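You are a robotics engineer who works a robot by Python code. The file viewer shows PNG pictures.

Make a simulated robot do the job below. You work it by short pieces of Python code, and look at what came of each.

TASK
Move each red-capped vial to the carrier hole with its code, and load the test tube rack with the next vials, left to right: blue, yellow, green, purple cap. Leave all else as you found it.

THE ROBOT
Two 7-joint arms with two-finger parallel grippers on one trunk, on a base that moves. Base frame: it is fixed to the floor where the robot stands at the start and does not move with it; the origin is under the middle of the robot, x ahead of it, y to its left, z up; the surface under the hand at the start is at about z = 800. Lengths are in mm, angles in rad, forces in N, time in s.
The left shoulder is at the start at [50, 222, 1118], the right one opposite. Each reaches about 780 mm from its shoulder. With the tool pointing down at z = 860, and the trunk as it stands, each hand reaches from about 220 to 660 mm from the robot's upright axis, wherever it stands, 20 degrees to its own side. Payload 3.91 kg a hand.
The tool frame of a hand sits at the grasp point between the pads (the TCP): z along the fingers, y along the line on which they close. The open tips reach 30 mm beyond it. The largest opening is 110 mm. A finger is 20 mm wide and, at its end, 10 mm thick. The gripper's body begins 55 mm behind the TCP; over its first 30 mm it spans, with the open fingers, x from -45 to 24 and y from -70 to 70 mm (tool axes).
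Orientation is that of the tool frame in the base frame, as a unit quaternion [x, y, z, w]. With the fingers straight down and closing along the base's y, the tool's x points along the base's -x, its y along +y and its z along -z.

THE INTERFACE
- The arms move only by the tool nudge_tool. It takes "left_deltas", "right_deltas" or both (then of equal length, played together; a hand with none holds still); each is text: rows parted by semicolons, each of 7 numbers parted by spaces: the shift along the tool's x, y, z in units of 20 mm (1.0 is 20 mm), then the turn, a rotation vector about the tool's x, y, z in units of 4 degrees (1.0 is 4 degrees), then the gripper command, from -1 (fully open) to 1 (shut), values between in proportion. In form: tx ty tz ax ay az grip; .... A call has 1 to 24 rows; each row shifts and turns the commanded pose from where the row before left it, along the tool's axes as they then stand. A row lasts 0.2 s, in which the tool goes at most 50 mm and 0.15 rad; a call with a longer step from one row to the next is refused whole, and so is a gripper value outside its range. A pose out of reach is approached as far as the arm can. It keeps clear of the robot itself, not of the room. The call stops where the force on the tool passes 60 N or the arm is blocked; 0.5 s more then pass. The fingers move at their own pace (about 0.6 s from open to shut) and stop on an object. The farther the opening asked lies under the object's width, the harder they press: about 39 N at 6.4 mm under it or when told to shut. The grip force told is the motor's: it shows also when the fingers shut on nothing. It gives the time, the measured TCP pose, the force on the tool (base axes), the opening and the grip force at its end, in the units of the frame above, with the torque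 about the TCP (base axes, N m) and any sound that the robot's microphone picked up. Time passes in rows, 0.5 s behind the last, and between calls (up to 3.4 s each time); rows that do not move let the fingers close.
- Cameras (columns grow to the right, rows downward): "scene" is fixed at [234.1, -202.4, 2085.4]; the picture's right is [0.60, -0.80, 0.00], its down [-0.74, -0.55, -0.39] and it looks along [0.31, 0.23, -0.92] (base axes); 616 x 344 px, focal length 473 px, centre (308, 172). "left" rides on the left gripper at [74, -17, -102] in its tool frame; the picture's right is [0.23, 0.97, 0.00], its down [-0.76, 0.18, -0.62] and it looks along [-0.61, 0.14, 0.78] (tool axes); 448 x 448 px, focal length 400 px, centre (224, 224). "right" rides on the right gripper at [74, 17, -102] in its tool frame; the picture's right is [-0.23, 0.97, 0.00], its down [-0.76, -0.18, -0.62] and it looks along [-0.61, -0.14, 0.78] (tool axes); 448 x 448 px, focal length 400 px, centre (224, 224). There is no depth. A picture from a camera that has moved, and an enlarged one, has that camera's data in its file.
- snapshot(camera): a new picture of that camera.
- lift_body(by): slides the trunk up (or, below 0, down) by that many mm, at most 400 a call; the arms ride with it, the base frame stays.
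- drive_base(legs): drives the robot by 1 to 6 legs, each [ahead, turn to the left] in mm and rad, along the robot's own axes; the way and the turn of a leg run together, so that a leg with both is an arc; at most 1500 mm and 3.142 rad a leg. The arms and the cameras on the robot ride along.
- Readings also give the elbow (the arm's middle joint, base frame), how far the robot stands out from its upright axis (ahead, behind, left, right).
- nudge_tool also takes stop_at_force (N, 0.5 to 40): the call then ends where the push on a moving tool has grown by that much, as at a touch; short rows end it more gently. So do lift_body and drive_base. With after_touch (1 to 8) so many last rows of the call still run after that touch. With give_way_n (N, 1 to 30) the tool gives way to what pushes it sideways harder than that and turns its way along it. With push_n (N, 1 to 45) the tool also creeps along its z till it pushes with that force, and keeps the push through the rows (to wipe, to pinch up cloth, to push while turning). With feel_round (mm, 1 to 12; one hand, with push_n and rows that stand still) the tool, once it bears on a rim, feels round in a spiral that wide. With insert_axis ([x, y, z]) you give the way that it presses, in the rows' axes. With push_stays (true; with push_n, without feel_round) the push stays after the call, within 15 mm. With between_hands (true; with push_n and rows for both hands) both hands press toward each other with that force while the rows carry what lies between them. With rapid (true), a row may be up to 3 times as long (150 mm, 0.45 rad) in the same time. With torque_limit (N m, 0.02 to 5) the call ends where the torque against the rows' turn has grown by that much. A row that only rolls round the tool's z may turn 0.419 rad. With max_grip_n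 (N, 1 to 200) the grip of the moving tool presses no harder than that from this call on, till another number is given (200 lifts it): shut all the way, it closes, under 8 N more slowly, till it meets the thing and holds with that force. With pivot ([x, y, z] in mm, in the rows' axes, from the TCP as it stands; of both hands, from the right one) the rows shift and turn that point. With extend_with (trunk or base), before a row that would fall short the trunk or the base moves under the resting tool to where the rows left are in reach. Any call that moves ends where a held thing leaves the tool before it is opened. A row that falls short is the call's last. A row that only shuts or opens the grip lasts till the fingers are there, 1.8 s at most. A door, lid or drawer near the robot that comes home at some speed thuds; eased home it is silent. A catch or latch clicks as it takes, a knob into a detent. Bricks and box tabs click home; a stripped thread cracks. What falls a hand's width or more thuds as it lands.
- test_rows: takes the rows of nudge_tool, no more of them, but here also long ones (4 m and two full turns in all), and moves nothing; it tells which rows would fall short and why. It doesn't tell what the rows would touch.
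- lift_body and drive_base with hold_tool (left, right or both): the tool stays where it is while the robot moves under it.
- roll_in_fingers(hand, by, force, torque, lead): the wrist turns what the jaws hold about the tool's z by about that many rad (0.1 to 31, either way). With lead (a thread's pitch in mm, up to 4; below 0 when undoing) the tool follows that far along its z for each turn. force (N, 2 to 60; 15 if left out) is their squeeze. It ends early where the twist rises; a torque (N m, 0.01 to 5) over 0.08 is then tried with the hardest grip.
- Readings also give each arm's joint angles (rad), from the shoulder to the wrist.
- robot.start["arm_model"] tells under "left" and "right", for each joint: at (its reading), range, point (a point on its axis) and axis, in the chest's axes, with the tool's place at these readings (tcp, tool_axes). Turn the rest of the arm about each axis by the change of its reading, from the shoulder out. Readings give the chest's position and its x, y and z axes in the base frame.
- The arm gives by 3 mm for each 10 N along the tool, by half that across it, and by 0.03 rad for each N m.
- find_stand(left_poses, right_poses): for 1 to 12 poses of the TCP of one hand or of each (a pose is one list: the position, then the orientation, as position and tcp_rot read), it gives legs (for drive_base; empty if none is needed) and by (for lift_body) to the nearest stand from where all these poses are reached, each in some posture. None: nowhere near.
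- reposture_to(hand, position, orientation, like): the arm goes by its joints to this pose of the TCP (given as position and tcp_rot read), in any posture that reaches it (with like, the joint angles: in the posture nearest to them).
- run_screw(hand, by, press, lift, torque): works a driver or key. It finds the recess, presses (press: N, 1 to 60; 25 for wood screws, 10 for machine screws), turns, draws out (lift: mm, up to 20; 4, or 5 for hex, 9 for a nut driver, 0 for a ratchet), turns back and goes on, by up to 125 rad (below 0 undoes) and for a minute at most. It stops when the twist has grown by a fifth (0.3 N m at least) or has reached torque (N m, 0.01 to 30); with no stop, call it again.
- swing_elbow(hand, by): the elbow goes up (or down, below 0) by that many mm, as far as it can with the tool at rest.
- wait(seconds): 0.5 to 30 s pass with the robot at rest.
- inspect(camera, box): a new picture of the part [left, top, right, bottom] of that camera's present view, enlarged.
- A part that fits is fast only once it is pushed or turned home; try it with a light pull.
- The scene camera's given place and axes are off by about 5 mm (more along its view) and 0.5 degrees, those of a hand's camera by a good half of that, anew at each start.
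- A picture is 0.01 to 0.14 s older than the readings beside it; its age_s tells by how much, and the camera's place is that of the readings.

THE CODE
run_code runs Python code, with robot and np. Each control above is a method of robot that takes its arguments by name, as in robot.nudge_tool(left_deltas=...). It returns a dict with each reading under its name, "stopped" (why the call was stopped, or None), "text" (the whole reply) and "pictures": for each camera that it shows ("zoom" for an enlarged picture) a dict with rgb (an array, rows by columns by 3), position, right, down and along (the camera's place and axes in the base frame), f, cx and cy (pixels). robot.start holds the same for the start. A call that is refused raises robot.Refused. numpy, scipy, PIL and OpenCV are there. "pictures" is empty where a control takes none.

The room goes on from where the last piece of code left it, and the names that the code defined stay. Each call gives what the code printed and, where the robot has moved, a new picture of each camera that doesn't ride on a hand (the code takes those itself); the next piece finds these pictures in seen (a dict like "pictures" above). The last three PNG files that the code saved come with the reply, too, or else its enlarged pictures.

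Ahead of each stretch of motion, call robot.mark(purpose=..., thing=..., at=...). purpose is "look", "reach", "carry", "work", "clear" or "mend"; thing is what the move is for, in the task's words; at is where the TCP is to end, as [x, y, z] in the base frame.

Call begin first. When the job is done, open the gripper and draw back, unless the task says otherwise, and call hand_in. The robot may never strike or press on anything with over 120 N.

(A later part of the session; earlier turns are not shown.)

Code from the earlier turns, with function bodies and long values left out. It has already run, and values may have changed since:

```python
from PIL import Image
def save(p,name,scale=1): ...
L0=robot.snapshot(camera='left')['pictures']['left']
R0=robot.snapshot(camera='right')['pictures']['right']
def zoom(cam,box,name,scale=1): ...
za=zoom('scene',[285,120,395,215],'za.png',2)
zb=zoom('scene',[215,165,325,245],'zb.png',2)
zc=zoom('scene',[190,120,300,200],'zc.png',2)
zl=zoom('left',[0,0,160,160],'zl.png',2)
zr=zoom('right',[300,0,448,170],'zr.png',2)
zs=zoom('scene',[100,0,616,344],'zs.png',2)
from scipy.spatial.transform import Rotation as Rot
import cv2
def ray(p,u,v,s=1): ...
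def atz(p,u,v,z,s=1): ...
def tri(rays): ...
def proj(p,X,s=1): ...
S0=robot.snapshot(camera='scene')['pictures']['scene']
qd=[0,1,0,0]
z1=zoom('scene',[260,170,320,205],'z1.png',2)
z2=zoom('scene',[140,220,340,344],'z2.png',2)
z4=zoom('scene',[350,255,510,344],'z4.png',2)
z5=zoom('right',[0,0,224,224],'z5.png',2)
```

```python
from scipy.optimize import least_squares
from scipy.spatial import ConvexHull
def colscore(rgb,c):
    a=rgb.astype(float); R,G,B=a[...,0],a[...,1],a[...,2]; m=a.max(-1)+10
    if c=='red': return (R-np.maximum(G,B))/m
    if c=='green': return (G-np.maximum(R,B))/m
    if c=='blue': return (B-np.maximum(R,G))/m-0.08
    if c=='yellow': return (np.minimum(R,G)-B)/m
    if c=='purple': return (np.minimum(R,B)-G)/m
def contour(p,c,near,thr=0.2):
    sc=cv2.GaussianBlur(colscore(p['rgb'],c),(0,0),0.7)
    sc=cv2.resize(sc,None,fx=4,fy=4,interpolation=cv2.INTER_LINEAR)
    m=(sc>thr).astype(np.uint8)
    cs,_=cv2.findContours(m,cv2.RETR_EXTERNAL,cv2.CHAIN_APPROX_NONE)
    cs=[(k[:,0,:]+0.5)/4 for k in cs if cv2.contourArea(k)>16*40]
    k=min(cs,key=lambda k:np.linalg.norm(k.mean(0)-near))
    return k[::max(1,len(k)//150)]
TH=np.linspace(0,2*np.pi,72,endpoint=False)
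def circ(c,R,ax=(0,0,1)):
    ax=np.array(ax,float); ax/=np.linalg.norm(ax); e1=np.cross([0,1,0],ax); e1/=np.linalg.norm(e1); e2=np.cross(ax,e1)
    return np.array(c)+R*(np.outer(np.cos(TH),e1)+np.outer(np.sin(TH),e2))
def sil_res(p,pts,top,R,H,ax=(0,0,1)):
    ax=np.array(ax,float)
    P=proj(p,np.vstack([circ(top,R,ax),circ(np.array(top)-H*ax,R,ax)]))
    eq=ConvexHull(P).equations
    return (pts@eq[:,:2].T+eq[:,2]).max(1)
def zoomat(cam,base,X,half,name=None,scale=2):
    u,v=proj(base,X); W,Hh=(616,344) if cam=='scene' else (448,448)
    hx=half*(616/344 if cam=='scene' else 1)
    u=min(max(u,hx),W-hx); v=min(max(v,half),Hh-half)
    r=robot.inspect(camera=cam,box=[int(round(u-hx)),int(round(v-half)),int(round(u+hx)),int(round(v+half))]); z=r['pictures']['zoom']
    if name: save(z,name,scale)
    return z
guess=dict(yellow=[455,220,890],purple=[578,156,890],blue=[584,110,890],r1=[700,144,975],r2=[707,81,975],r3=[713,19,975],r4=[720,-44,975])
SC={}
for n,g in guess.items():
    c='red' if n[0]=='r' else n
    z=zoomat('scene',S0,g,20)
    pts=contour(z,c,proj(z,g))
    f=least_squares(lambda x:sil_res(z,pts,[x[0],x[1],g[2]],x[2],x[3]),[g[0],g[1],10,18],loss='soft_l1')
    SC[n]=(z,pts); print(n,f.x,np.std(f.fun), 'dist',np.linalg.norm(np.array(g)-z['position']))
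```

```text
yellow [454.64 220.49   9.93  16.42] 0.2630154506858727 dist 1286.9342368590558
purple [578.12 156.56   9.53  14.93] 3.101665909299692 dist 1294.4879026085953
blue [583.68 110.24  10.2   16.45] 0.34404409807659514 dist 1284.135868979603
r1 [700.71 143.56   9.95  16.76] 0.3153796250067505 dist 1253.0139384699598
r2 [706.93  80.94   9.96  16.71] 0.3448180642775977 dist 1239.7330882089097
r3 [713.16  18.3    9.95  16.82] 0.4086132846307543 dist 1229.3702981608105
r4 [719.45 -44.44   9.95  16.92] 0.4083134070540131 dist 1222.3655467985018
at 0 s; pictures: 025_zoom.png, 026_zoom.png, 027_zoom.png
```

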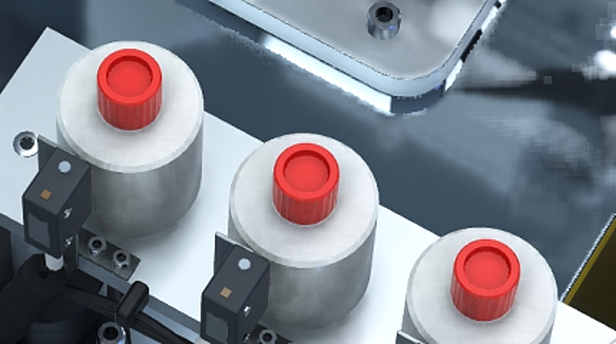

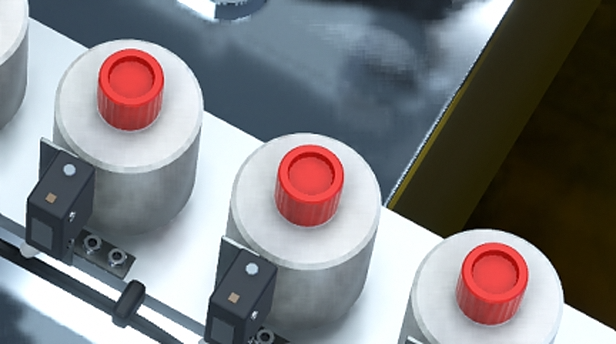

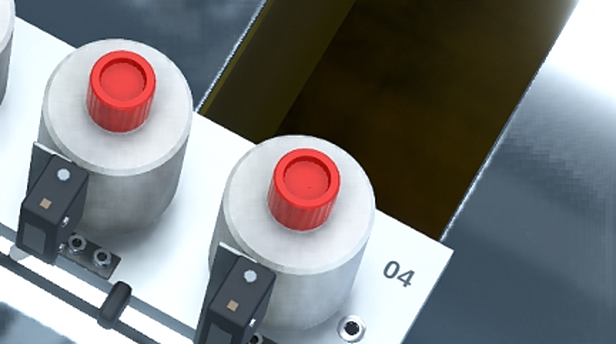

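```python
f=atz(za,850,578,808,2); print('foot',f)
for z in (880,890,900,910,920): print(z,atz(za,884,479,z,2))
print('foot R',atz(R0,557,501,808,2))
print('plate corner L',tri([ray(za,231,193,2),ray(L0,167,450,2)]), 'screw',tri([ray(za,302,163,2),ray(L0,134,485,2)]))
AM=robot.start['arm_model']
def fk(hand,q):
    m=AM[hand]; R=np.eye(3); t=np.zeros(3); pts=[]
    for i in range(7):
        a=np.array(m['axis'][i]); a/=np.linalg.norm(a); p=np.array(m['point'][i])
        pts.append(R@p+t)
        Ri=Rot.from_rotvec(a*(q[i]-m['at'][i])).as_matrix()
        t=R@(p-Ri@p)+t; R=R@Ri
    return R@np.array(m['tcp'])+t, R@np.array(m['tool_axes']).T, np.array(pts)
RD=np.array([[-1,0,0],[0,1,0],[0,0,-1.]])
def ori(yaw,tilt=0):
    # tilt>0: fingers point forward
    return Rot.from_euler('z',yaw,degrees=True).as_matrix()@Rot.from_euler('y',-tilt,degrees=True).as_matrix()@RD
def ik(hand,P,Rm,q0,chest=(1,0,1118),head=0):
    C=Rot.from_euler('z',head).as_matrix()
    Pc=C.T@(np.array(P,float)-chest); Rc=C.T@Rm
    rg=np.array(AM[hand]['range'])
    def res(q):
        p,R,_=fk(hand,q); return np.r_[p-Pc,300*Rot.from_matrix(R@Rc.T).as_rotvec(),1.0*(q-q0)]
    s=least_squares(res,np.clip(q0,rg[:,0]+.021,rg[:,1]-.021),bounds=(rg[:,0]+.02,rg[:,1]-.02))
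    return s.x,np.linalg.norm(s.fun[:6]),C@fk(hand,s.x)[2][3]+chest
print(ori(0,30))
tg=dict(r1=[700,144,985],r2=[707,81,985],r3=[713,19,985],r4=[720,-44,985],r4u=[720,-44,1080],s101=[475,165,905],s104=[500,45,905],green=[437,55,900],yellow=[455,220,900],blue=[584,110,900])
for hand in ('left','right'):
  for yaw in ((-20,) if hand=='left' else (20,)):
    for n,P in tg.items():
        q,e,el=ik(hand,P,ori(yaw,30),np.array(AM[hand]['at']),chest=(75,0,1118)); print(hand,yaw,n,q,round(e,1),el)
```

```text
foot [712.25 -75.6  808.  ]
880 [726.08 -70.99 880.  ]
890 [722.   -72.08 890.  ]
900 [717.92 -73.17 900.  ]
910 [713.84 -74.26 910.  ]
920 [709.75 -75.35 920.  ]
foot R [716.66 -68.85 808.  ]
plate corner L (array([665.05, 192.76, 907.9 ]), [2.0509933361410715, 2.0509933361410053]) screw (array([689.96, 177.47, 911.34]), [1.7867182310712575, 1.786718231071227])
[[-0.87  0.    0.5 ]
 [ 0.    1.    0.  ]
 [-0.5   0.   -0.87]]
left -20 r1 [-1.13  2.55  1.01  1.48  1.71 -0.8   0.51] 33.9 [ 361.06  375.28 1217.05]
left -20 r2 [-1.13  2.55  1.06  1.59  1.61 -0.78  0.66] 75.8 [ 360.95  374.85 1217.97]
left -20 r3 [-1.13  2.55  1.1   1.66  1.54 -0.76  0.76] 120.3 [ 360.84  374.54 1218.68]
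left -20 r4 [-1.13  2.55  1.13  1.72  1.5  -0.73  0.84] 168.8 [ 360.75  374.32 1219.25]
left -20 r4u [-1.13  2.55  1.32  1.65  1.56 -0.9   0.75] 160.0 [ 359.89  373.25 1222.77]
left -20 s101 [-1.13  2.23  0.88  2.34  0.98 -0.92  1.28] 0.0 [ 306.38  448.08 1189.04]
left -20 s104 [-1.13  2.55  0.97  2.2   1.08 -0.88  1.45] 42.4 [ 361.11  375.61 1216.41]
left -20 green [-1.13  2.55  0.96  2.39  0.96 -0.98  1.65] 33.0 [ 361.13  375.72 1216.21]
left -20 yellow [-1.1   1.95  0.81  2.4   0.97 -0.92  1.05] 0.0 [ 240.25  493.89 1161.25]
left -20 blue [-1.13  2.55  0.85  1.91  1.24 -0.7   1.14] 18.3 [ 361.17  376.78 1214.41]
right 20 r1 [ 1.63 -0.38 -1.57  0.44 -1.78  1.14 -2.62] 8.8 [ 393.23  -92.89 1134.77]
right 20 r2 [ 1.63 -0.15 -1.56  0.71 -1.81  1.16 -2.58] 0.0 [ 415.51 -157.01 1135.45]
right 20 r3 [ 1.61  0.06 -1.53  0.93 -1.84  1.18 -2.58] 0.0 [ 422.93 -220.08 1131.41]
right 20 r4 [ 1.59  0.23 -1.49  1.05 -1.84  1.19 -2.64] 0.0 [ 419.06 -271.34 1126.09]
right 20 r4u [ 1.75  0.18 -1.43  0.93 -1.74  1.34 -2.72] 0.0 [ 416.08 -255.94 1173.51]
right 20 s101 [ 1.52 -0.17 -1.68  1.57 -2.15  1.39 -1.67] 0.0 [ 414.58 -153.09 1100.18]
right 20 s104 [ 1.46  0.25 -1.62  1.9  -2.21  1.41 -1.78] 0.0 [ 416.33 -275.79 1083.3 ]
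right 20 green [ 1.44  0.18 -1.66  2.06 -2.26  1.52 -1.58] 0.0 [ 418.54 -257.02 1078.33]
right 20 yellow [ 1.53 -0.37 -1.72  1.37 -2.11  1.36 -1.65] 0.0 [ 395.29  -96.81 1104.93]
right 20 blue [ 1.49 -0.01 -1.65  1.37 -2.1   1.23 -2.  ] 0.0 [ 421.41 -200.21 1093.35]
at 0 s; pictures: none, as the robot has not moved
```

```python
b=atz(z5,298,255,800,2); print('HMI front bottom',b,'rear bottom',atz(z5,403,780,800,2))
for z in (880,900,920,940,960): print(z,atz(z5,105,457,z,2))
for z in (950,1000,1050,1100): print(z,atz(z4,557,97,z,2),atz(z4,228,385,z,2),atz(z5,128,780,z,2))
# finger profile
zf=zoom('right',[340,70,448,200],'zf.png',2)
st=robot.start
def pose(r,h): return np.array(r[h+'_position'],float),Rot.from_quat(r[h+'_tcp_rot']).as_matrix()
P,Rm=pose(st,'right')
print(st['right_tcp_rot'],st['right_position'])
print('cam in tool',Rm.T@(R0['position']-P),Rm.T@R0['right'],Rm.T@R0['down'],Rm.T@R0['along'])
for uv in [(770,190),(770,298),(785,183),(810,180),(830,186),(850,208),(870,238),(893,258),(143,330),(188,408),(105,335),(80,360),(60,400),(35,430),(0,445)]:
    o,d=ray(R0,*uv,2); o=Rm.T@(o-P); d=Rm.T@d
    print(uv,'x=10:',o+d*(10-o[0])/d[0],' pad plane:',o+d*(55*np.sign(d[1])-o[1])/d[1])
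```

```text
HMI front bottom [ 413.75 -237.7   800.  ] rear bottom [ 573.84 -279.84  800.  ]
880 [ 428.17 -267.87  880.  ]
900 [ 422.19 -255.88  900.  ]
920 [ 416.22 -243.9   920.  ]
940 [ 410.24 -231.91  940.  ]
960 [ 404.26 -219.93  960.  ]
950 [ 587.71 -281.68  950.  ] [ 453.1  -247.43  950.  ] [ 473.21 -259.12  950.  ]
1000 [ 572.14 -278.19 1000.  ] [ 443.46 -245.45 1000.  ] [ 446.54 -223.25 1000.  ]
1050 [ 556.56 -274.7  1050.  ] [ 433.81 -243.47 1050.  ] [ 419.87 -187.38 1050.  ]
1100 [ 540.99 -271.21 1100.  ] [ 424.17 -241.48 1100.  ] [ 393.19 -151.52 1100.  ]
[0.0, 1.0, 0.001, 0.001] [395.9, -73.9, 1129.2]
cam in tool [  72.5    16.7  -102.11] [-0.23  0.97 -0.  ] [-0.76 -0.18 -0.62] [-0.61 -0.14  0.78]
(770, 190) x=10: [10.   59.19 33.89]  pad plane: [16.16 55.   20.49]
(770, 298) x=10: [10.   48.58 -0.77]  pad plane: [-2.58 55.   19.63]
(785, 183) x=10: [10.   62.17 35.37]  pad plane: [19.85 55.   13.7 ]
(810, 180) x=10: [10.   66.01 34.39]  pad plane: [23.96 55.    3.9 ]
(830, 186) x=10: [10.   67.89 30.41]  pad plane: [25.74 55.   -2.96]
(850, 208) x=10: [10.   67.58 21.05]  pad plane: [25.45 55.   -9.4 ]
(870, 238) x=10: [10.   66.35 10.26]  pad plane: [ 24.29  55.   -15.43]
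(893, 258) x=10: [10.   66.71  3.28]  pad plane: [ 24.63  55.   -21.39]
(143, 330) x=10: [ 10.   -58.22  32.61]  pad plane: [ 12.68 -55.    26.82]
(188, 408) x=10: [ 10.   -40.26   1.11]  pad plane: [ -6.18 -55.    27.83]
(105, 335) x=10: [ 10.   -66.76  34.06]  pad plane: [ 18.81 -55.    14.87]
(80, 360) x=10: [ 10.   -68.83  25.7 ]  pad plane: [ 20.1  -55.     5.04]
(60, 400) x=10: [ 10.   -67.29  12.16]  pad plane: [ 19.15 -55.    -4.57]
(35, 430) x=10: [ 10.   -68.4    3.86]  pad plane: [ 19.84 -55.   -12.83]
(0, 445) x=10: [ 10.   -73.69   1.37]  pad plane: [ 22.92 -55.   -20.02]
at 0 s; pictures: zf.png
```

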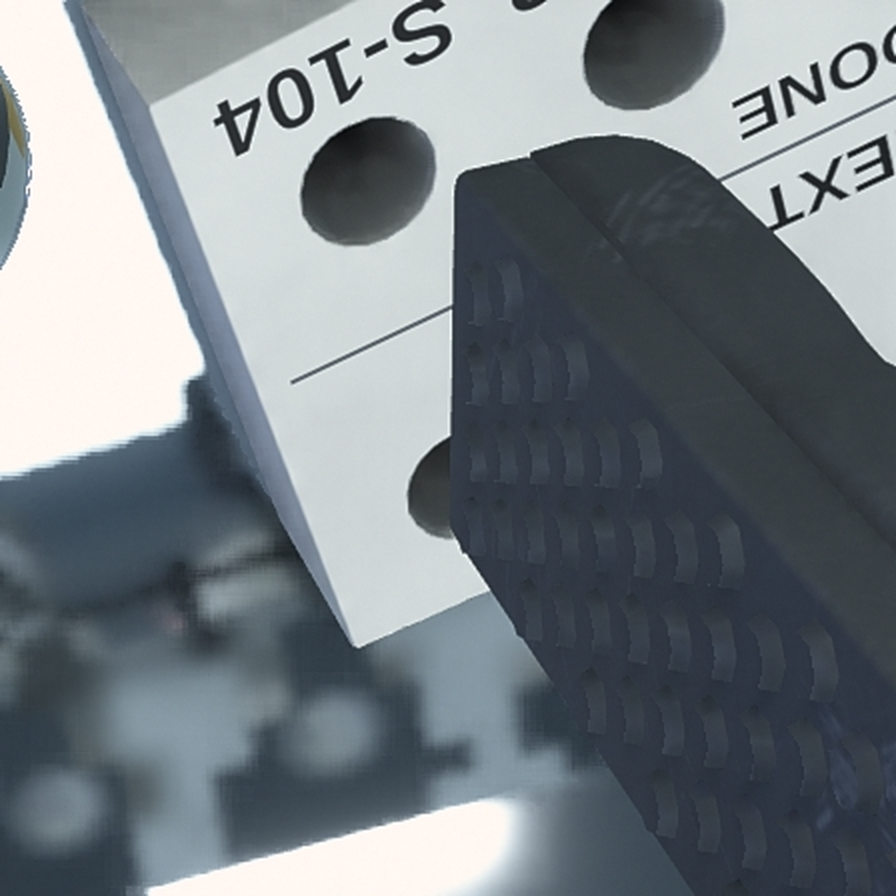

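```python
from scipy.ndimage import map_coordinates
def hole_pts(p,X,R=9.2,frac=0.8):
    g=cv2.GaussianBlur(p['rgb'].astype(np.float32).mean(-1),(0,0),0.8)
    c=proj(p,X); ring=proj(p,circ(X,R*1.5))
    rr=np.linalg.norm(proj(p,circ(X,R))-c,axis=1); area=np.pi*rr.max()*rr.min()
    white=np.percentile(map_coordinates(g,[ring[:,1],ring[:,0]],order=1,mode='nearest'),70)
    G=cv2.resize(g,None,fx=4,fy=4,interpolation=cv2.INTER_LINEAR)
    cs,_=cv2.findContours((G<white*frac).astype(np.uint8),cv2.RETR_LIST,cv2.CHAIN_APPROX_NONE)
    cs=[(k[:,0,:]+0.5)/4 for k in cs if 0.6<cv2.contourArea(k)/16/area<1.5]
    if not cs: return None
    k=min(cs,key=lambda k:np.linalg.norm(k.mean(0)-c))
    if np.linalg.norm(k.mean(0)-c)>rr.max()*1.6: return None
    return k[::max(1,len(k)//80)]
HP=dict(N1=(547,272),N2=(660,314),N3=(774,355),N4=(889,397),S1=(481,419),S2=(595,462),S3=(711,505))
OBS=[]  # (camera, picture, reading, kind, name, pts)
H0={n:atz(zb,*uv,835,2) for n,uv in HP.items()}
H0['S4']=H0['S3']+H0['N4']-H0['N3']
def fit_circ(p,pts,X):
    f=least_squares(lambda x:sil_res(p,pts,[x[0],x[1],X[2]],x[2],0.001),[X[0],X[1],9],loss='soft_l1'); return f.x,np.std(f.fun)
for cam,base,names in (('scene',S0,list(HP)),('left',L0,['N1','N2']),('right',R0,['S3','S4'])):
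    for n in names:
        X=H0[n]+(np.array([6,6,0]) if cam=='right' else 0)
        z=zoomat(cam,base,X,25 if cam=='scene' else 37)
        pts=hole_pts(z,X)
        if pts is None: print(cam,n,'none'); continue
        print(cam,n,*fit_circ(z,pts,X)); OBS.append((cam,z,st,'hole',n,pts))
for n in SC:
    if n!='purple': OBS.append(('scene',SC[n][0],st,'cap',n,SC[n][1]))
z=SC['purple'][0]; pts=contour(z,'purple',proj(z,guess['purple']),0.12); 
f=least_squares(lambda x:sil_res(z,pts,[x[0],x[1],890],x[2],x[3]),[578,156,10,18],loss='soft_l1'); print('purple',f.x,np.std(f.fun))
def show(z,ptsl,name,s=2):
    im=cv2.resize(np.ascontiguousarray(z['rgb']).astype(np.uint8),None,fx=s,fy=s,interpolation=cv2.INTER_CUBIC)
    for i,pts in enumerate(ptsl):
        for u,v in pts: cv2.circle(im,(int(u*s),int(v*s)),1,[(0,255,255),(255,255,0),(255,0,255)][i%3],-1)
    Image.fromarray(im).save(name)
show(z,[pts],'a.png')
zg=zoomat('right',R0,[437,55,870],40); pg=contour(zg,'green',proj(zg,[437,55,885]),0.15)
f=least_squares(lambda x:sil_res(zg,pg,[x[0],x[1],890],x[2],x[3]),[437,55,10,18],loss='soft_l1'); print('green',f.x,np.std(f.fun)); show(zg,[pg],'b.png')
zy=zoomat('scene',S0,[455,220,845],22,'c.png')
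```

```text
scene N1 [523.86 175.63   9.55] 0.13226852137866527
scene N2 [534.84 137.18   9.56] 0.14401912072567066
scene N3 [545.81  98.58   9.6 ] 0.14989433096695434
scene N4 [556.85  60.09   9.54] 0.1396385641473676
scene S1 [471.74 160.78   9.55] 0.14621023002659655
scene S2 [482.73 122.29   9.56] 0.15448441771430269
scene S3 [493.8   83.88   9.55] 0.13228768395229723
left N1 [523.64 178.39   9.7 ] 0.36929096941036765
left N2 [534.94 139.13   9.71] 0.3611375910909335
right S3 [493.23  93.5    9.76] 0.31456415694025486
right S4 [504.7   53.92   9.75] 0.34545364756628905
purple [578.19 156.47   9.8   17.63] 1.1240890048150445
green [437.37  55.02  10.33  16.78] 0.4104888404656506
at 0 s; pictures: a.png, b.png, c.png
```

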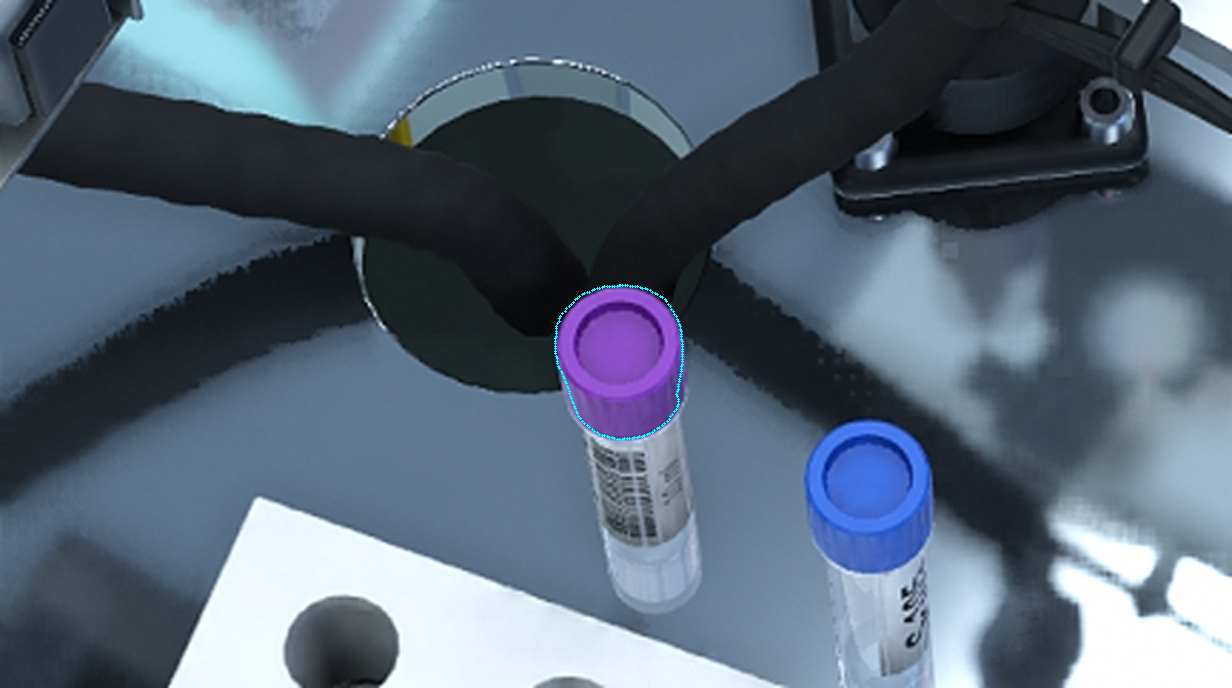

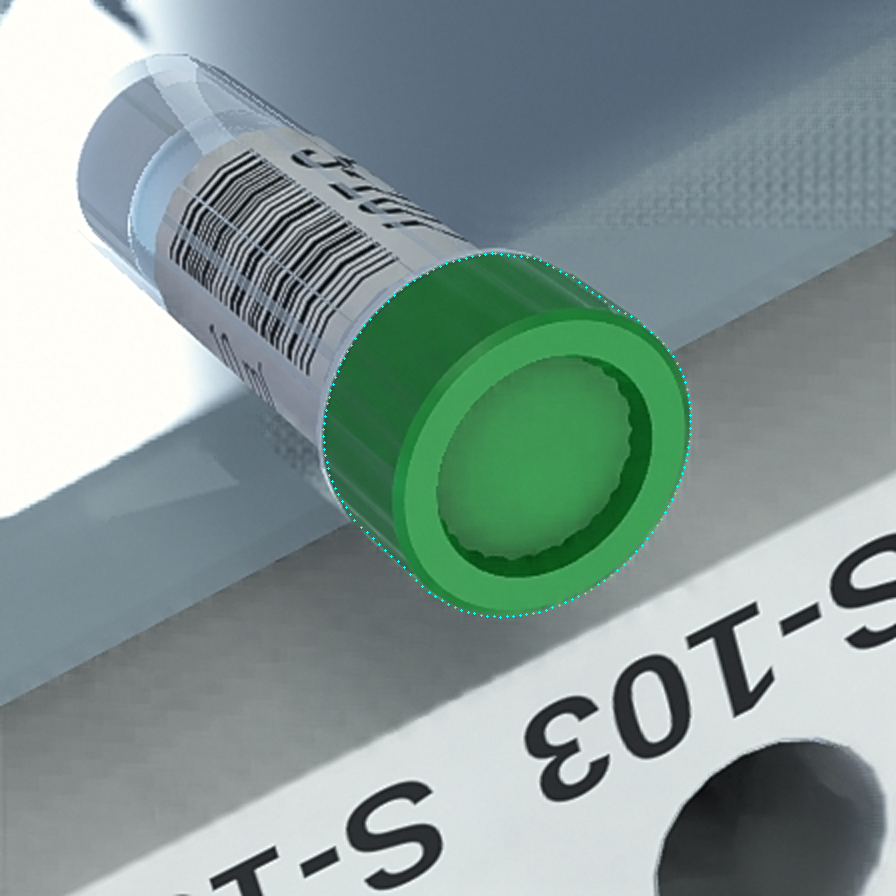

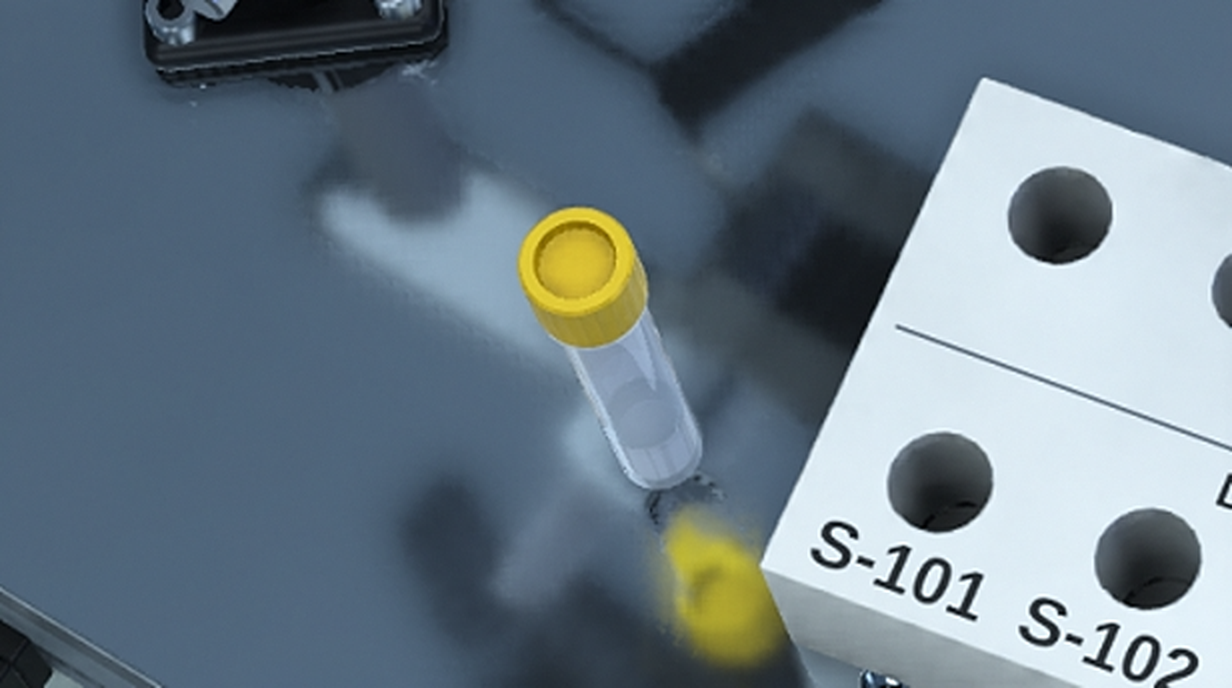

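```python
OBS.append(('right',zg,st,'cap','green',pg))
z=SC['purple'][0]; OBS.append(('scene',z,st,'cap','purple',contour(z,'purple',proj(z,guess['purple']),0.12)))
robot.mark(purpose='reach',thing='red-capped vials in the test tube rack',at=[502,-20,1189])
r=robot.drive_base(legs=[[100,0.12]]); print(r['text'])
if not r['stopped']:
    r=robot.lift_body(by=60); print(r['text'])
cur=r
R1=robot.snapshot(camera='right')['pictures']['right']; save(R1,'R1.png',2)
L1=robot.snapshot(camera='left')['pictures']['left']
for h,p in (('right',R1),('left',L1)):
    P,Rm=pose(cur,h); print(h,Rm.T@(p['position']-P),1000*Rm.T@p['along'])
```

```text
t: 4.5
left_position: [509.6, 341.6, 1120.3]
left_tcp_rot: [-0.05, 0.999, 0.0, 0.0]
left_wrist_force: [0.3, -0.2, 0.1]
left_moment: [-0.02, -0.02, 0.03]
left_finger_gap: 110.1
left_grasp_force: 0.0
left_joint angles: [-0.668, 2.381, 0.845, 1.487, 2.175, -1.611, 0.506]
left_elbow: [238.2, 441.3, 1286.8]
right_position: [483.0, -30.4, 1129.7]
right_tcp_rot: [-0.049, 0.999, 0.0, 0.0]
right_wrist_force: [0.2, -0.1, 0.8]
right_moment: [0.03, -0.01, 0.04]
right_finger_gap: 110.0
right_grasp_force: 0.1
right_joint angles: [1.815, 0.405, -1.201, 1.649, -1.285, 2.004, -1.792]
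right_elbow: [432.0, -285.2, 1191.8]
trunk travel left (down, up): [-360.0, 123.0]
robot x, y, heading: [80.3, 3.5, 0.102]
stands out: [506.0, 293.0, 490.0, 390.0]
chest position: [81.8, 4.6, 1118.2]
chest axes: [[0.9949, 0.1005, 0.0], [-0.1005, 0.9949, 0.0], [0.0, 0.0, 1.0]]
stops so far: 1
stopped in leg 1: the robot was blocked (the scanner: something stands in the base's way); the commanded pose is now the measured one
right [  73.05   17.33 -100.8 ] [-607.77 -139.45  781.8 ]
left [  73.44  -17.76 -103.3 ] [-606.2   142.89  782.3 ]
at 5 s; pictures: scene, R1.png
```

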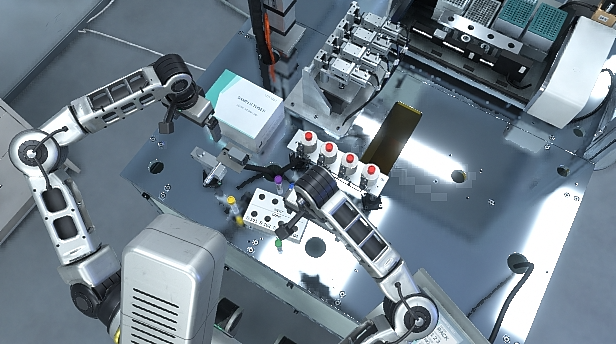

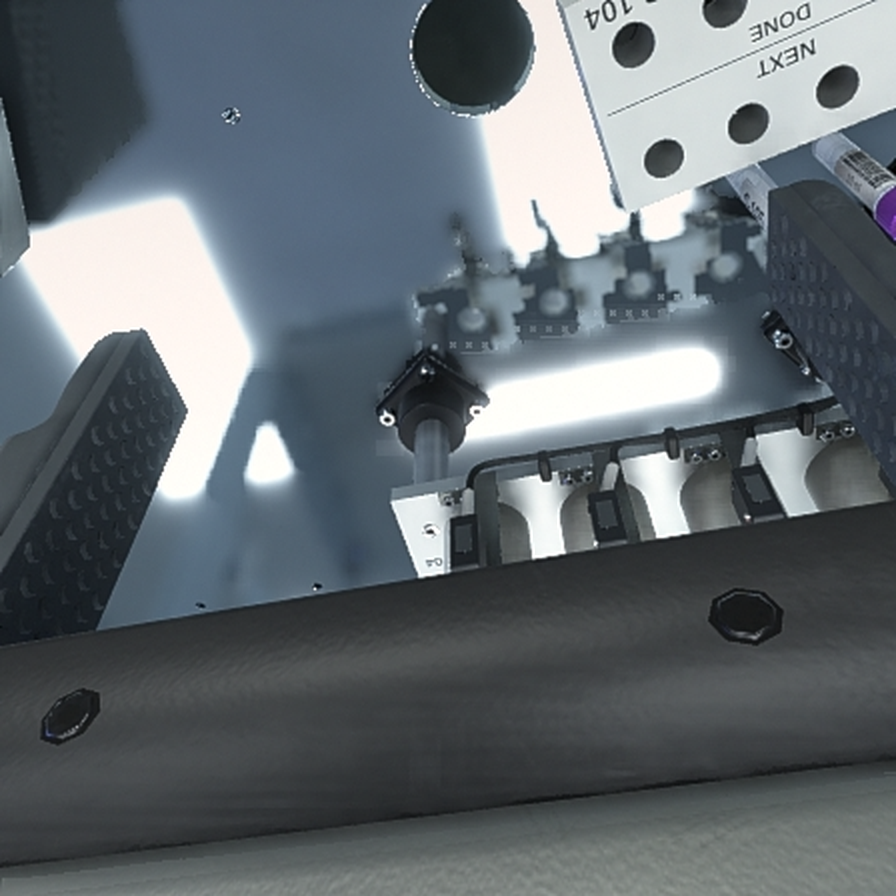

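```python
HH={n:X+np.array([-3,6,10]) for n,X in H0.items()}
def add_holes(cam,base,rd,names,half=37):
    for n in names:
        X=HH[n]; u,v=proj(base,X)
        if not (5<u<443 and 5<v<443): print(n,'out'); continue
        z=zoomat(cam,base,X,half); pts=hole_pts(z,X,9.5)
        if pts is None or pts.min()<1 or pts.max()>447: print(cam,n,'none'); continue
        x,s=fit_circ(z,pts,X); print(cam,n,x,round(s,2))
        if s<1.0: OBS.append((cam,z,rd,'hole',n,pts))
add_holes('right',R1,cur,['S4','N4','N3','N2'])
zq=zoom('scene',[200,240,380,344],'zq.png',2)
z=zoomat('scene',S0,[437,46,890],20); pts=contour(z,'green',proj(z,[437,46,890]),0.2); show(z,[pts],'a.png')
f=least_squares(lambda x:sil_res(z,pts,[x[0],x[1],890],x[2],x[3]),[437,46,10,18],loss='soft_l1'); print('green',f.x,np.std(f.fun)); SC['green']=(z,pts)
robot.mark(purpose='reach',thing='red-capped vials in the test tube rack',at=[483,-30,1200])
cur=robot.lift_body(by=70); print(cur['text'])
R2=robot.snapshot(camera='right')['pictures']['right']; save(R2,'R2.png',2)
add_holes('right',R2,cur,['S4','N4','N3','N2'])
```

```text
right S4 [499.71  50.99   9.51] 0.37
right N4 [551.73  66.     9.51] 0.32
right N3 [540.58 104.54   9.53] 0.33
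right N2 [529.41 142.98   9.5 ] 0.37
green [438.5   46.76   9.07  19.03] 2.3591813255531098
t: 5.9
left_position: [509.9, 340.3, 1188.2]
left_tcp_rot: [-0.052, 0.999, 0.0, 0.0]
left_wrist_force: [0.4, 0.9, 0.2]
left_moment: [0.01, 0.02, 0.04]
left_finger_gap: 110.1
left_grasp_force: 0.1
left_joint angles: [-0.667, 2.382, 0.843, 1.487, 2.176, -1.611, 0.504]
left_elbow: [238.9, 437.0, 1356.5]
right_position: [483.9, -30.7, 1197.9]
right_tcp_rot: [-0.049, 0.999, 0.0, 0.0]
right_wrist_force: [-1.2, 0.6, -0.4]
right_moment: [0.03, 0.04, -0.01]
right_finger_gap: 110.0
right_grasp_force: 0.1
right_joint angles: [1.819, 0.408, -1.206, 1.649, -1.283, 2.0, -1.792]
right_elbow: [432.4, -286.3, 1259.6]
trunk travel left (down, up): [-430.0, 53.0]
robot x, y, heading: [80.3, 3.5, 0.102]
stands out: [507.0, 293.0, 490.0, 390.0]
chest position: [81.7, 4.0, 1187.0]
chest axes: [[0.9949, 0.1005, -0.0003], [-0.1005, 0.9949, -0.0001], [0.0003, 0.0001, 1.0]]
stops so far: 1
right S4 none
right N4 [552.29  65.93   9.54] 0.31
right N3 [541.08 104.57   9.56] 0.33
right N2 [529.8  143.11   9.52] 0.36
at 6 s; pictures: scene, zq.png, a.png, R2.png
```

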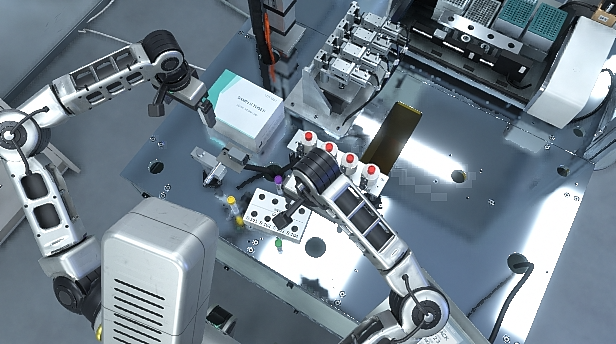

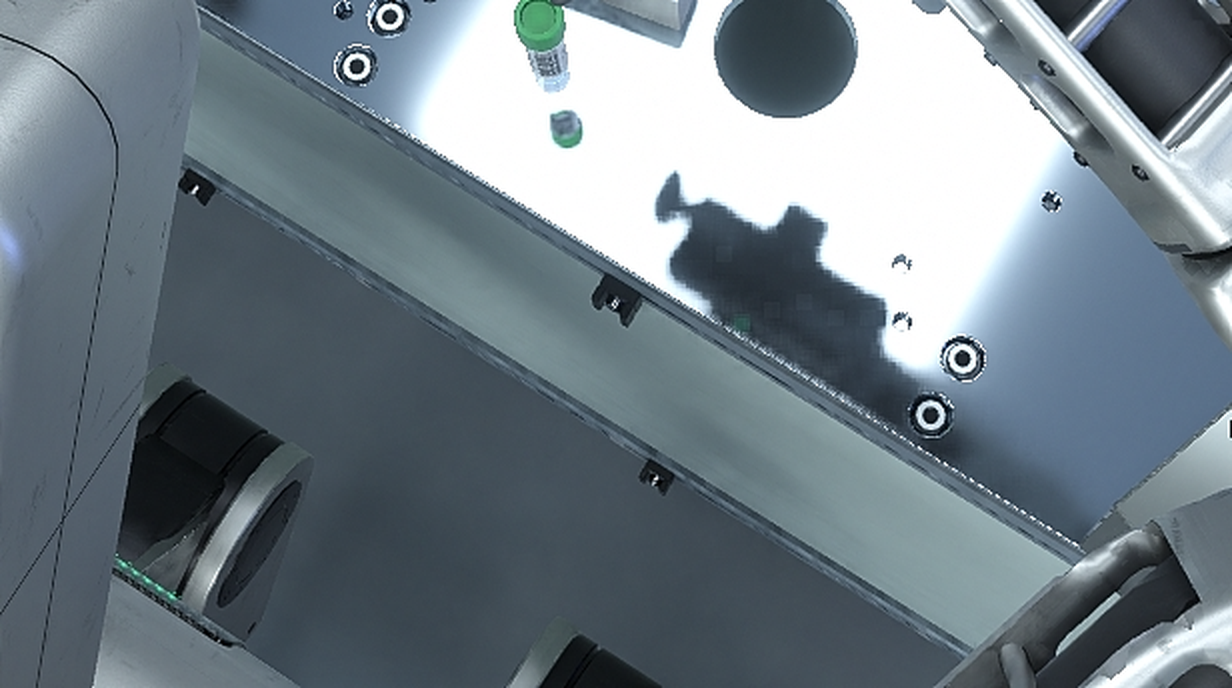

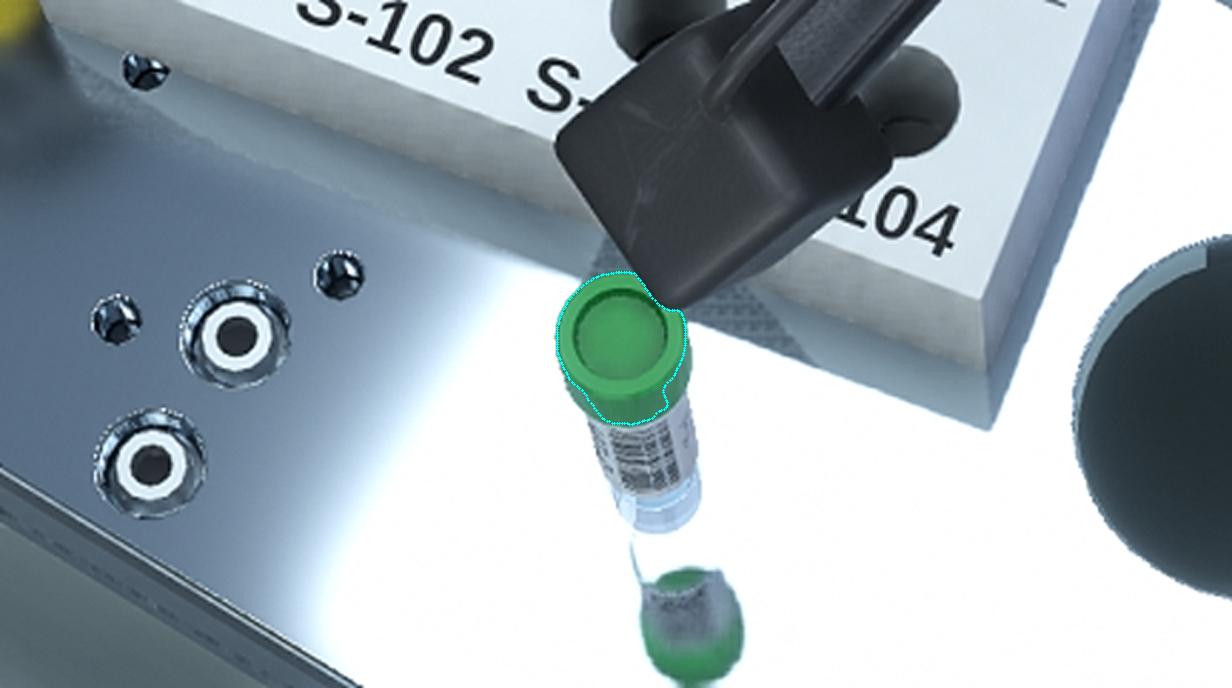

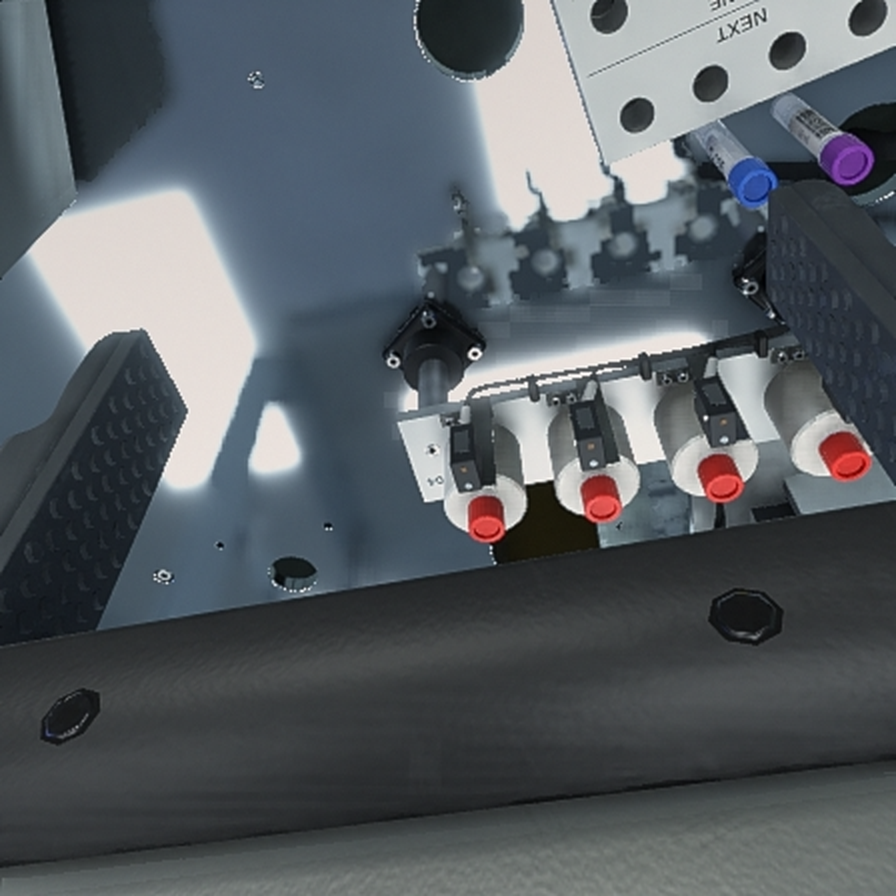

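```python
CP=dict(yellow=[452,226,900],purple=[574,162,900],blue=[580,116,900],green=[434,52,900],r1=[696,150,985],r2=[702,87,985],r3=[709,24,985],r4=[715,-38,985])
THR=dict(red=0.25,purple=0.12,blue=0.25,green=0.12,yellow=0.22)
def add_caps(cam,base,rd,names,half=37,viz=None):
    for n in names:
        X=np.array(CP[n],float); u,v=proj(base,X-[0,0,8]); c='red' if n[0]=='r' else n
        if cam!='scene' and not (5<u<443 and 5<v<443): print(n,'out'); continue
        h=half if cam=='scene' else max(half,17*400/np.linalg.norm(X-base['position'])*1.25)
        z=zoomat(cam,base,X-[0,0,8],h)
        try: pts=contour(z,c,proj(z,X-[0,0,8]),THR[c])
        except Exception as e: print(n,'none'); continue
        f=least_squares(lambda x:sil_res(z,pts,[x[0],x[1],X[2]],x[2],x[3]),[X[0],X[1],10,17],loss='soft_l1')
        s=np.std(f.fun)*np.linalg.norm(X-z['position'])/z['f']
        ok=s<0.25
        print(cam,n,f.x,round(s,3),ok)
        if viz: show(z,[pts],viz+n+'.png')
        if ok: OBS.append((cam,z,rd,'cap',n,pts))
add_caps('right',R2,cur,['r1','r2','r3','r4','blue','purple'])
add_caps('scene',S0,cur,['green'],20)
RC,HC=10.0,16.5
def camR(p): 
    M=np.array([p['right'],p['down'],p['along']]).T; U,_,V=np.linalg.svd(M); return U@V
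RED={}
def reduce_obs(i):
    if i not in RED:
        cam,z,rd,kind,n,pts=OBS[i]
        X0=np.array(HH[n] if kind in('hole','sleeve') else CP[n],float)
        R_,H_={'hole':(9.5,0.001),'cap':(RC,HC),'sleeve':(RS,0.001)}[kind]
        f=least_squares(lambda x:sil_res(z,pts,x,R_,H_),X0,loss='soft_l1',f_scale=0.5)
        RED[i]=camR(z).T@(f.x-z['position'])
    return RED[i]
RS=9.5
a=np.radians(13.2); sp=0.6233; cp=np.sqrt(1-sp*sp)
MR={'right':np.array([[-np.sin(a),np.cos(a),0],[-cp*np.cos(a),-cp*np.sin(a),-sp],[-sp*np.cos(a),-sp*np.sin(a),cp]]).T,
    'left':np.array([[np.sin(a),np.cos(a),0],[-cp*np.cos(a),cp*np.sin(a),-sp],[-sp*np.cos(a),sp*np.sin(a),cp]]).T}
MT={'right':np.array([73.6,17.3,-102.]),'left':np.array([73.6,-17.3,-102.])}
def BA(verbose=True):
    global CAL,VIEW
    views=sorted({(o[0],o[2]['t']) for o in OBS if o[0]!='scene'})
    caps=list(CP); sl=sorted({o[4] for o in OBS if o[3]=='sleeve'})
    def unpack(x):
        cal={c:x[6*i:6*i+6] for i,c in enumerate(('scene','right','left'))}
        cx,cy,cz,yaw,dr=x[18:23]; e1=np.array([np.cos(yaw),np.sin(yaw),0]); e2=np.array([np.sin(yaw),-np.cos(yaw),0])
        pts={}
        for k in range(4):
            pts['S%d'%(k+1)]=np.array([cx,cy,cz])+40*k*e2; pts['N%d'%(k+1)]=pts['S%d'%(k+1)]+dr*e1
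        j=26
        for n in caps: pts[n]=np.array([x[j],x[j+1],x[24] if n[0]=='r' else x[23]]); j+=2
        for n in sl: pts[n]=np.array([x[j],x[j+1],x[25]]); j+=2
        vn={v:x[j+6*i:j+6*i+6] for i,v in enumerate(views)}
        return cal,pts,vn
    pre=[]
    for i,(cam,z,rd,kind,n,_) in enumerate(OBS):
        Rc=camR(z); o=np.array(z['position'],float)
        if cam!='scene': o=0.5*o+0.5*(np.array(rd[cam+'_position'])+Rc@MR[cam].T@MT[cam])
        pre.append((cam,(cam,rd['t']),Rc,o,n,reduce_obs(i),kind))
    def res(x):
        cal,pts,vn=unpack(x); out=[]
        rots={}
        for cam,key,Rc,o,n,m,kind in pre:
            c=cal[cam]+(vn[key] if cam!='scene' else 0)
            if key not in rots: rots[key]=Rot.from_rotvec(c[3:]/1000).as_matrix()
            q=rots[key].T@(Rc.T@(pts[n]-o)-c[:3]); D=np.linalg.norm(m); Dq=np.linalg.norm(q)
            s=0.08 if kind=='hole' else 0.2
            out+=list((q/Dq-m/D)*D/s)+[(Dq-D)/(D*(0.01 if kind=='hole' else 0.02))]
        out+=list(cal['scene']/[4,4,8,6,6,6])+list(cal['right']/[2,2,4,3.5,3.5,3.5])+list(cal['left']/[2,2,4,3.5,3.5,3.5])
        for v in views: out+=list(vn[v]/[.45,.45,.45,1,1,1])
        return np.array(out)
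    x0=np.r_[np.zeros(18),HH['S1'],0.28,54,CP['blue'][2],CP['r1'][2],CP['r1'][2]-20,np.concatenate([CP[n][:2] for n in caps]),np.concatenate([HH[n][:2] for n in sl]+[[]]),np.zeros(6*len(views))]
    f=least_squares(res,x0,loss='soft_l1',f_scale=2,x_scale='jac')
    CAL,pts,VIEW=unpack(f.x); sd=np.sqrt(np.diag(np.linalg.pinv(f.jac.T@f.jac)))
    for n in pts: (CP if n in CP else HH)[n]=pts[n]
    if verbose:
        print('cost',round(f.cost,1),len(f.fun)); print(CAL); print('sd right',sd[6:12],'carrier',f.x[18:23],sd[18:26])
        print({n:np.round(v,1).tolist() for n,v in pts.items() if n[0]!='N'})
    return f
f=BA()
zoomat('right',R2,[690,20,970],55,'a.png');
```

```text
right r1 [697.71 150.96  10.11  16.6 ] 0.046 True
right r2 [704.48  87.78  10.11  16.7 ] 0.06 True
right r3 [711.18  24.54  10.08  16.77] 0.105 True
right r4 [717.96 -38.8   10.14  16.79] 0.118 True
right blue [578.68 116.27  10.06  15.38] 0.7 False
right purple [573.06 162.46  10.17  15.94] 0.132 True
scene green [436.88  44.34   9.6   17.37] 0.327 False
code14:71: RuntimeWarning: invalid value encountered in sqrt
  CAL,pts,VIEW=unpack(f.x); sd=np.sqrt(np.diag(np.linalg.pinv(f.jac.T@f.jac)))
cost 5.2 166
{'scene': array([-1.02, -1.69, -5.07,  1.17, -4.41, -1.69]), 'right': array([-0.45, -0.64,  3.65,  0.16,  0.51,  2.41]), 'left': array([ 0.22,  0.51, -1.5 , -0.41, -0.12, -0.27])}
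sd right [1.53 1.58 2.83 2.69 2.47 2.3 ] carrier [467.81 165.76 843.57   0.28  54.04] [2.21 1.58 2.48 0.   0.08 2.98 2.59  nan]
{'S1': [467.8, 165.8, 843.6], 'S2': [478.9, 127.3, 843.6], 'S3': [490.0, 88.9, 843.6], 'S4': [501.0, 50.5, 843.6], 'yellow': [450.6, 225.0, 898.9], 'purple': [573.8, 161.3, 898.9], 'blue': [579.6, 115.3, 898.9], 'green': [435.0, 50.9, 898.9], 'r1': [695.2, 147.8, 986.0], 'r2': [701.6, 85.5, 986.0], 'r3': [707.9, 23.1, 986.0], 'r4': [714.2, -39.3, 986.0]}
at 6 s; pictures: a.png
```

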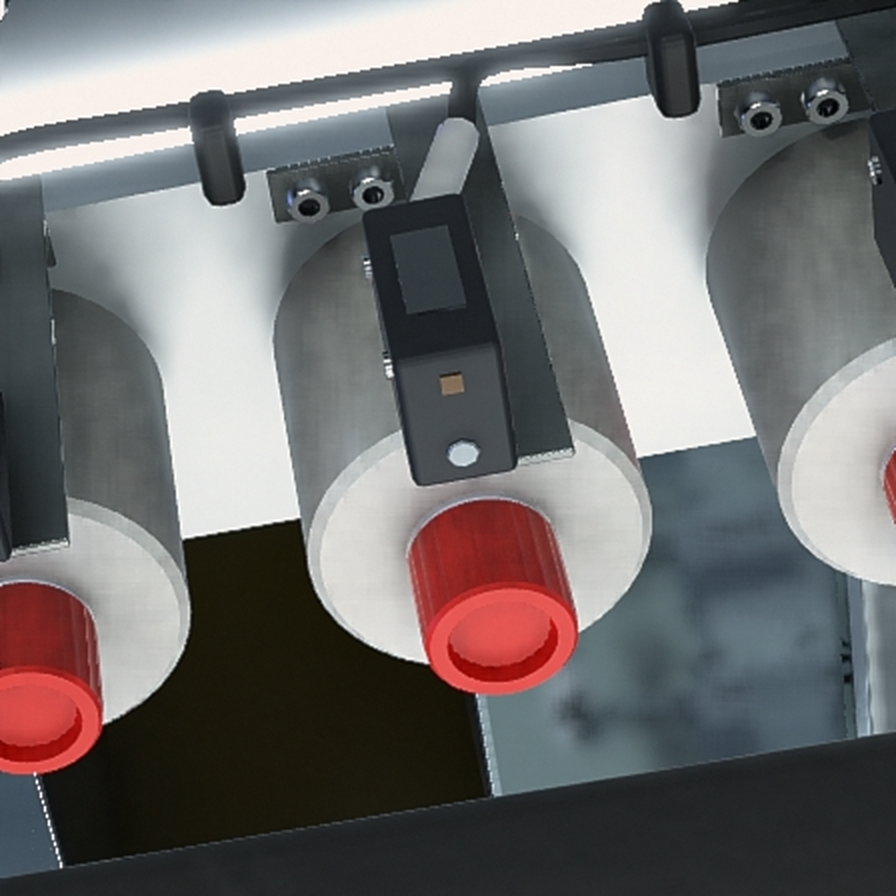

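```python
def fix(p,cam,rd=None):
    Rc=camR(p); o=np.array(p['position'],float); c=CAL[cam].copy()
    if cam!='scene' and rd is not None:
        o=0.5*o+0.5*(np.array(rd[cam+'_position'])+Rc@MR[cam].T@MT[cam]); c=c+VIEW.get((cam,rd['t']),0)
    Rn=Rc@Rot.from_rotvec(c[3:]/1000).as_matrix()
    q=dict(p); q.update(position=o+Rc@c[:3],right=Rn[:,0],down=Rn[:,1],along=Rn[:,2]); return q
zs3=zoomat('right',R2,[690,20,970],55); A=fix(zs3,'right',cur); B=fix(za,'scene')
Ry=Rot.from_euler('z',5.8,degrees=True).as_matrix()
for n,a_,b_ in (('led',(463,453),(641,350)),('orange',(452,383),(626,374)),('bracket',(573,457),(613,324)),('sleeve c',(481,540),(686,297)),('cap c',(500,639),(690,269))):
    x,e=tri([ray(A,*a_,2),ray(B,*b_,2)]); print(n,x,Ry.T@(x-CP['r3']),np.round(e,2))
show(A,[proj(A,circ(CP['r3'],10)),proj(A,circ(CP['r3']-[0,0,20],22)),proj(A,circ(CP['r3']-[0,0,16.5],10))],'a.png')
```

```text
led [668.38  17.7  994.46] [-39.82  -1.39   8.46] [0. 0.]
orange [658.11  16.75 993.59] [-50.13  -1.29   7.59] [0.03 0.03]
bracket [670.35  30.95 995.05] [-36.52  11.6    9.05] [0.21 0.21]
sleeve c [705.41  22.5  968.88] [ -2.49  -0.36 -17.12] [0.61 0.61]
cap c [707.82  23.28 986.01] [-0.01  0.18  0.01] [0.32 0.32]
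at 6 s; pictures: a.png
```

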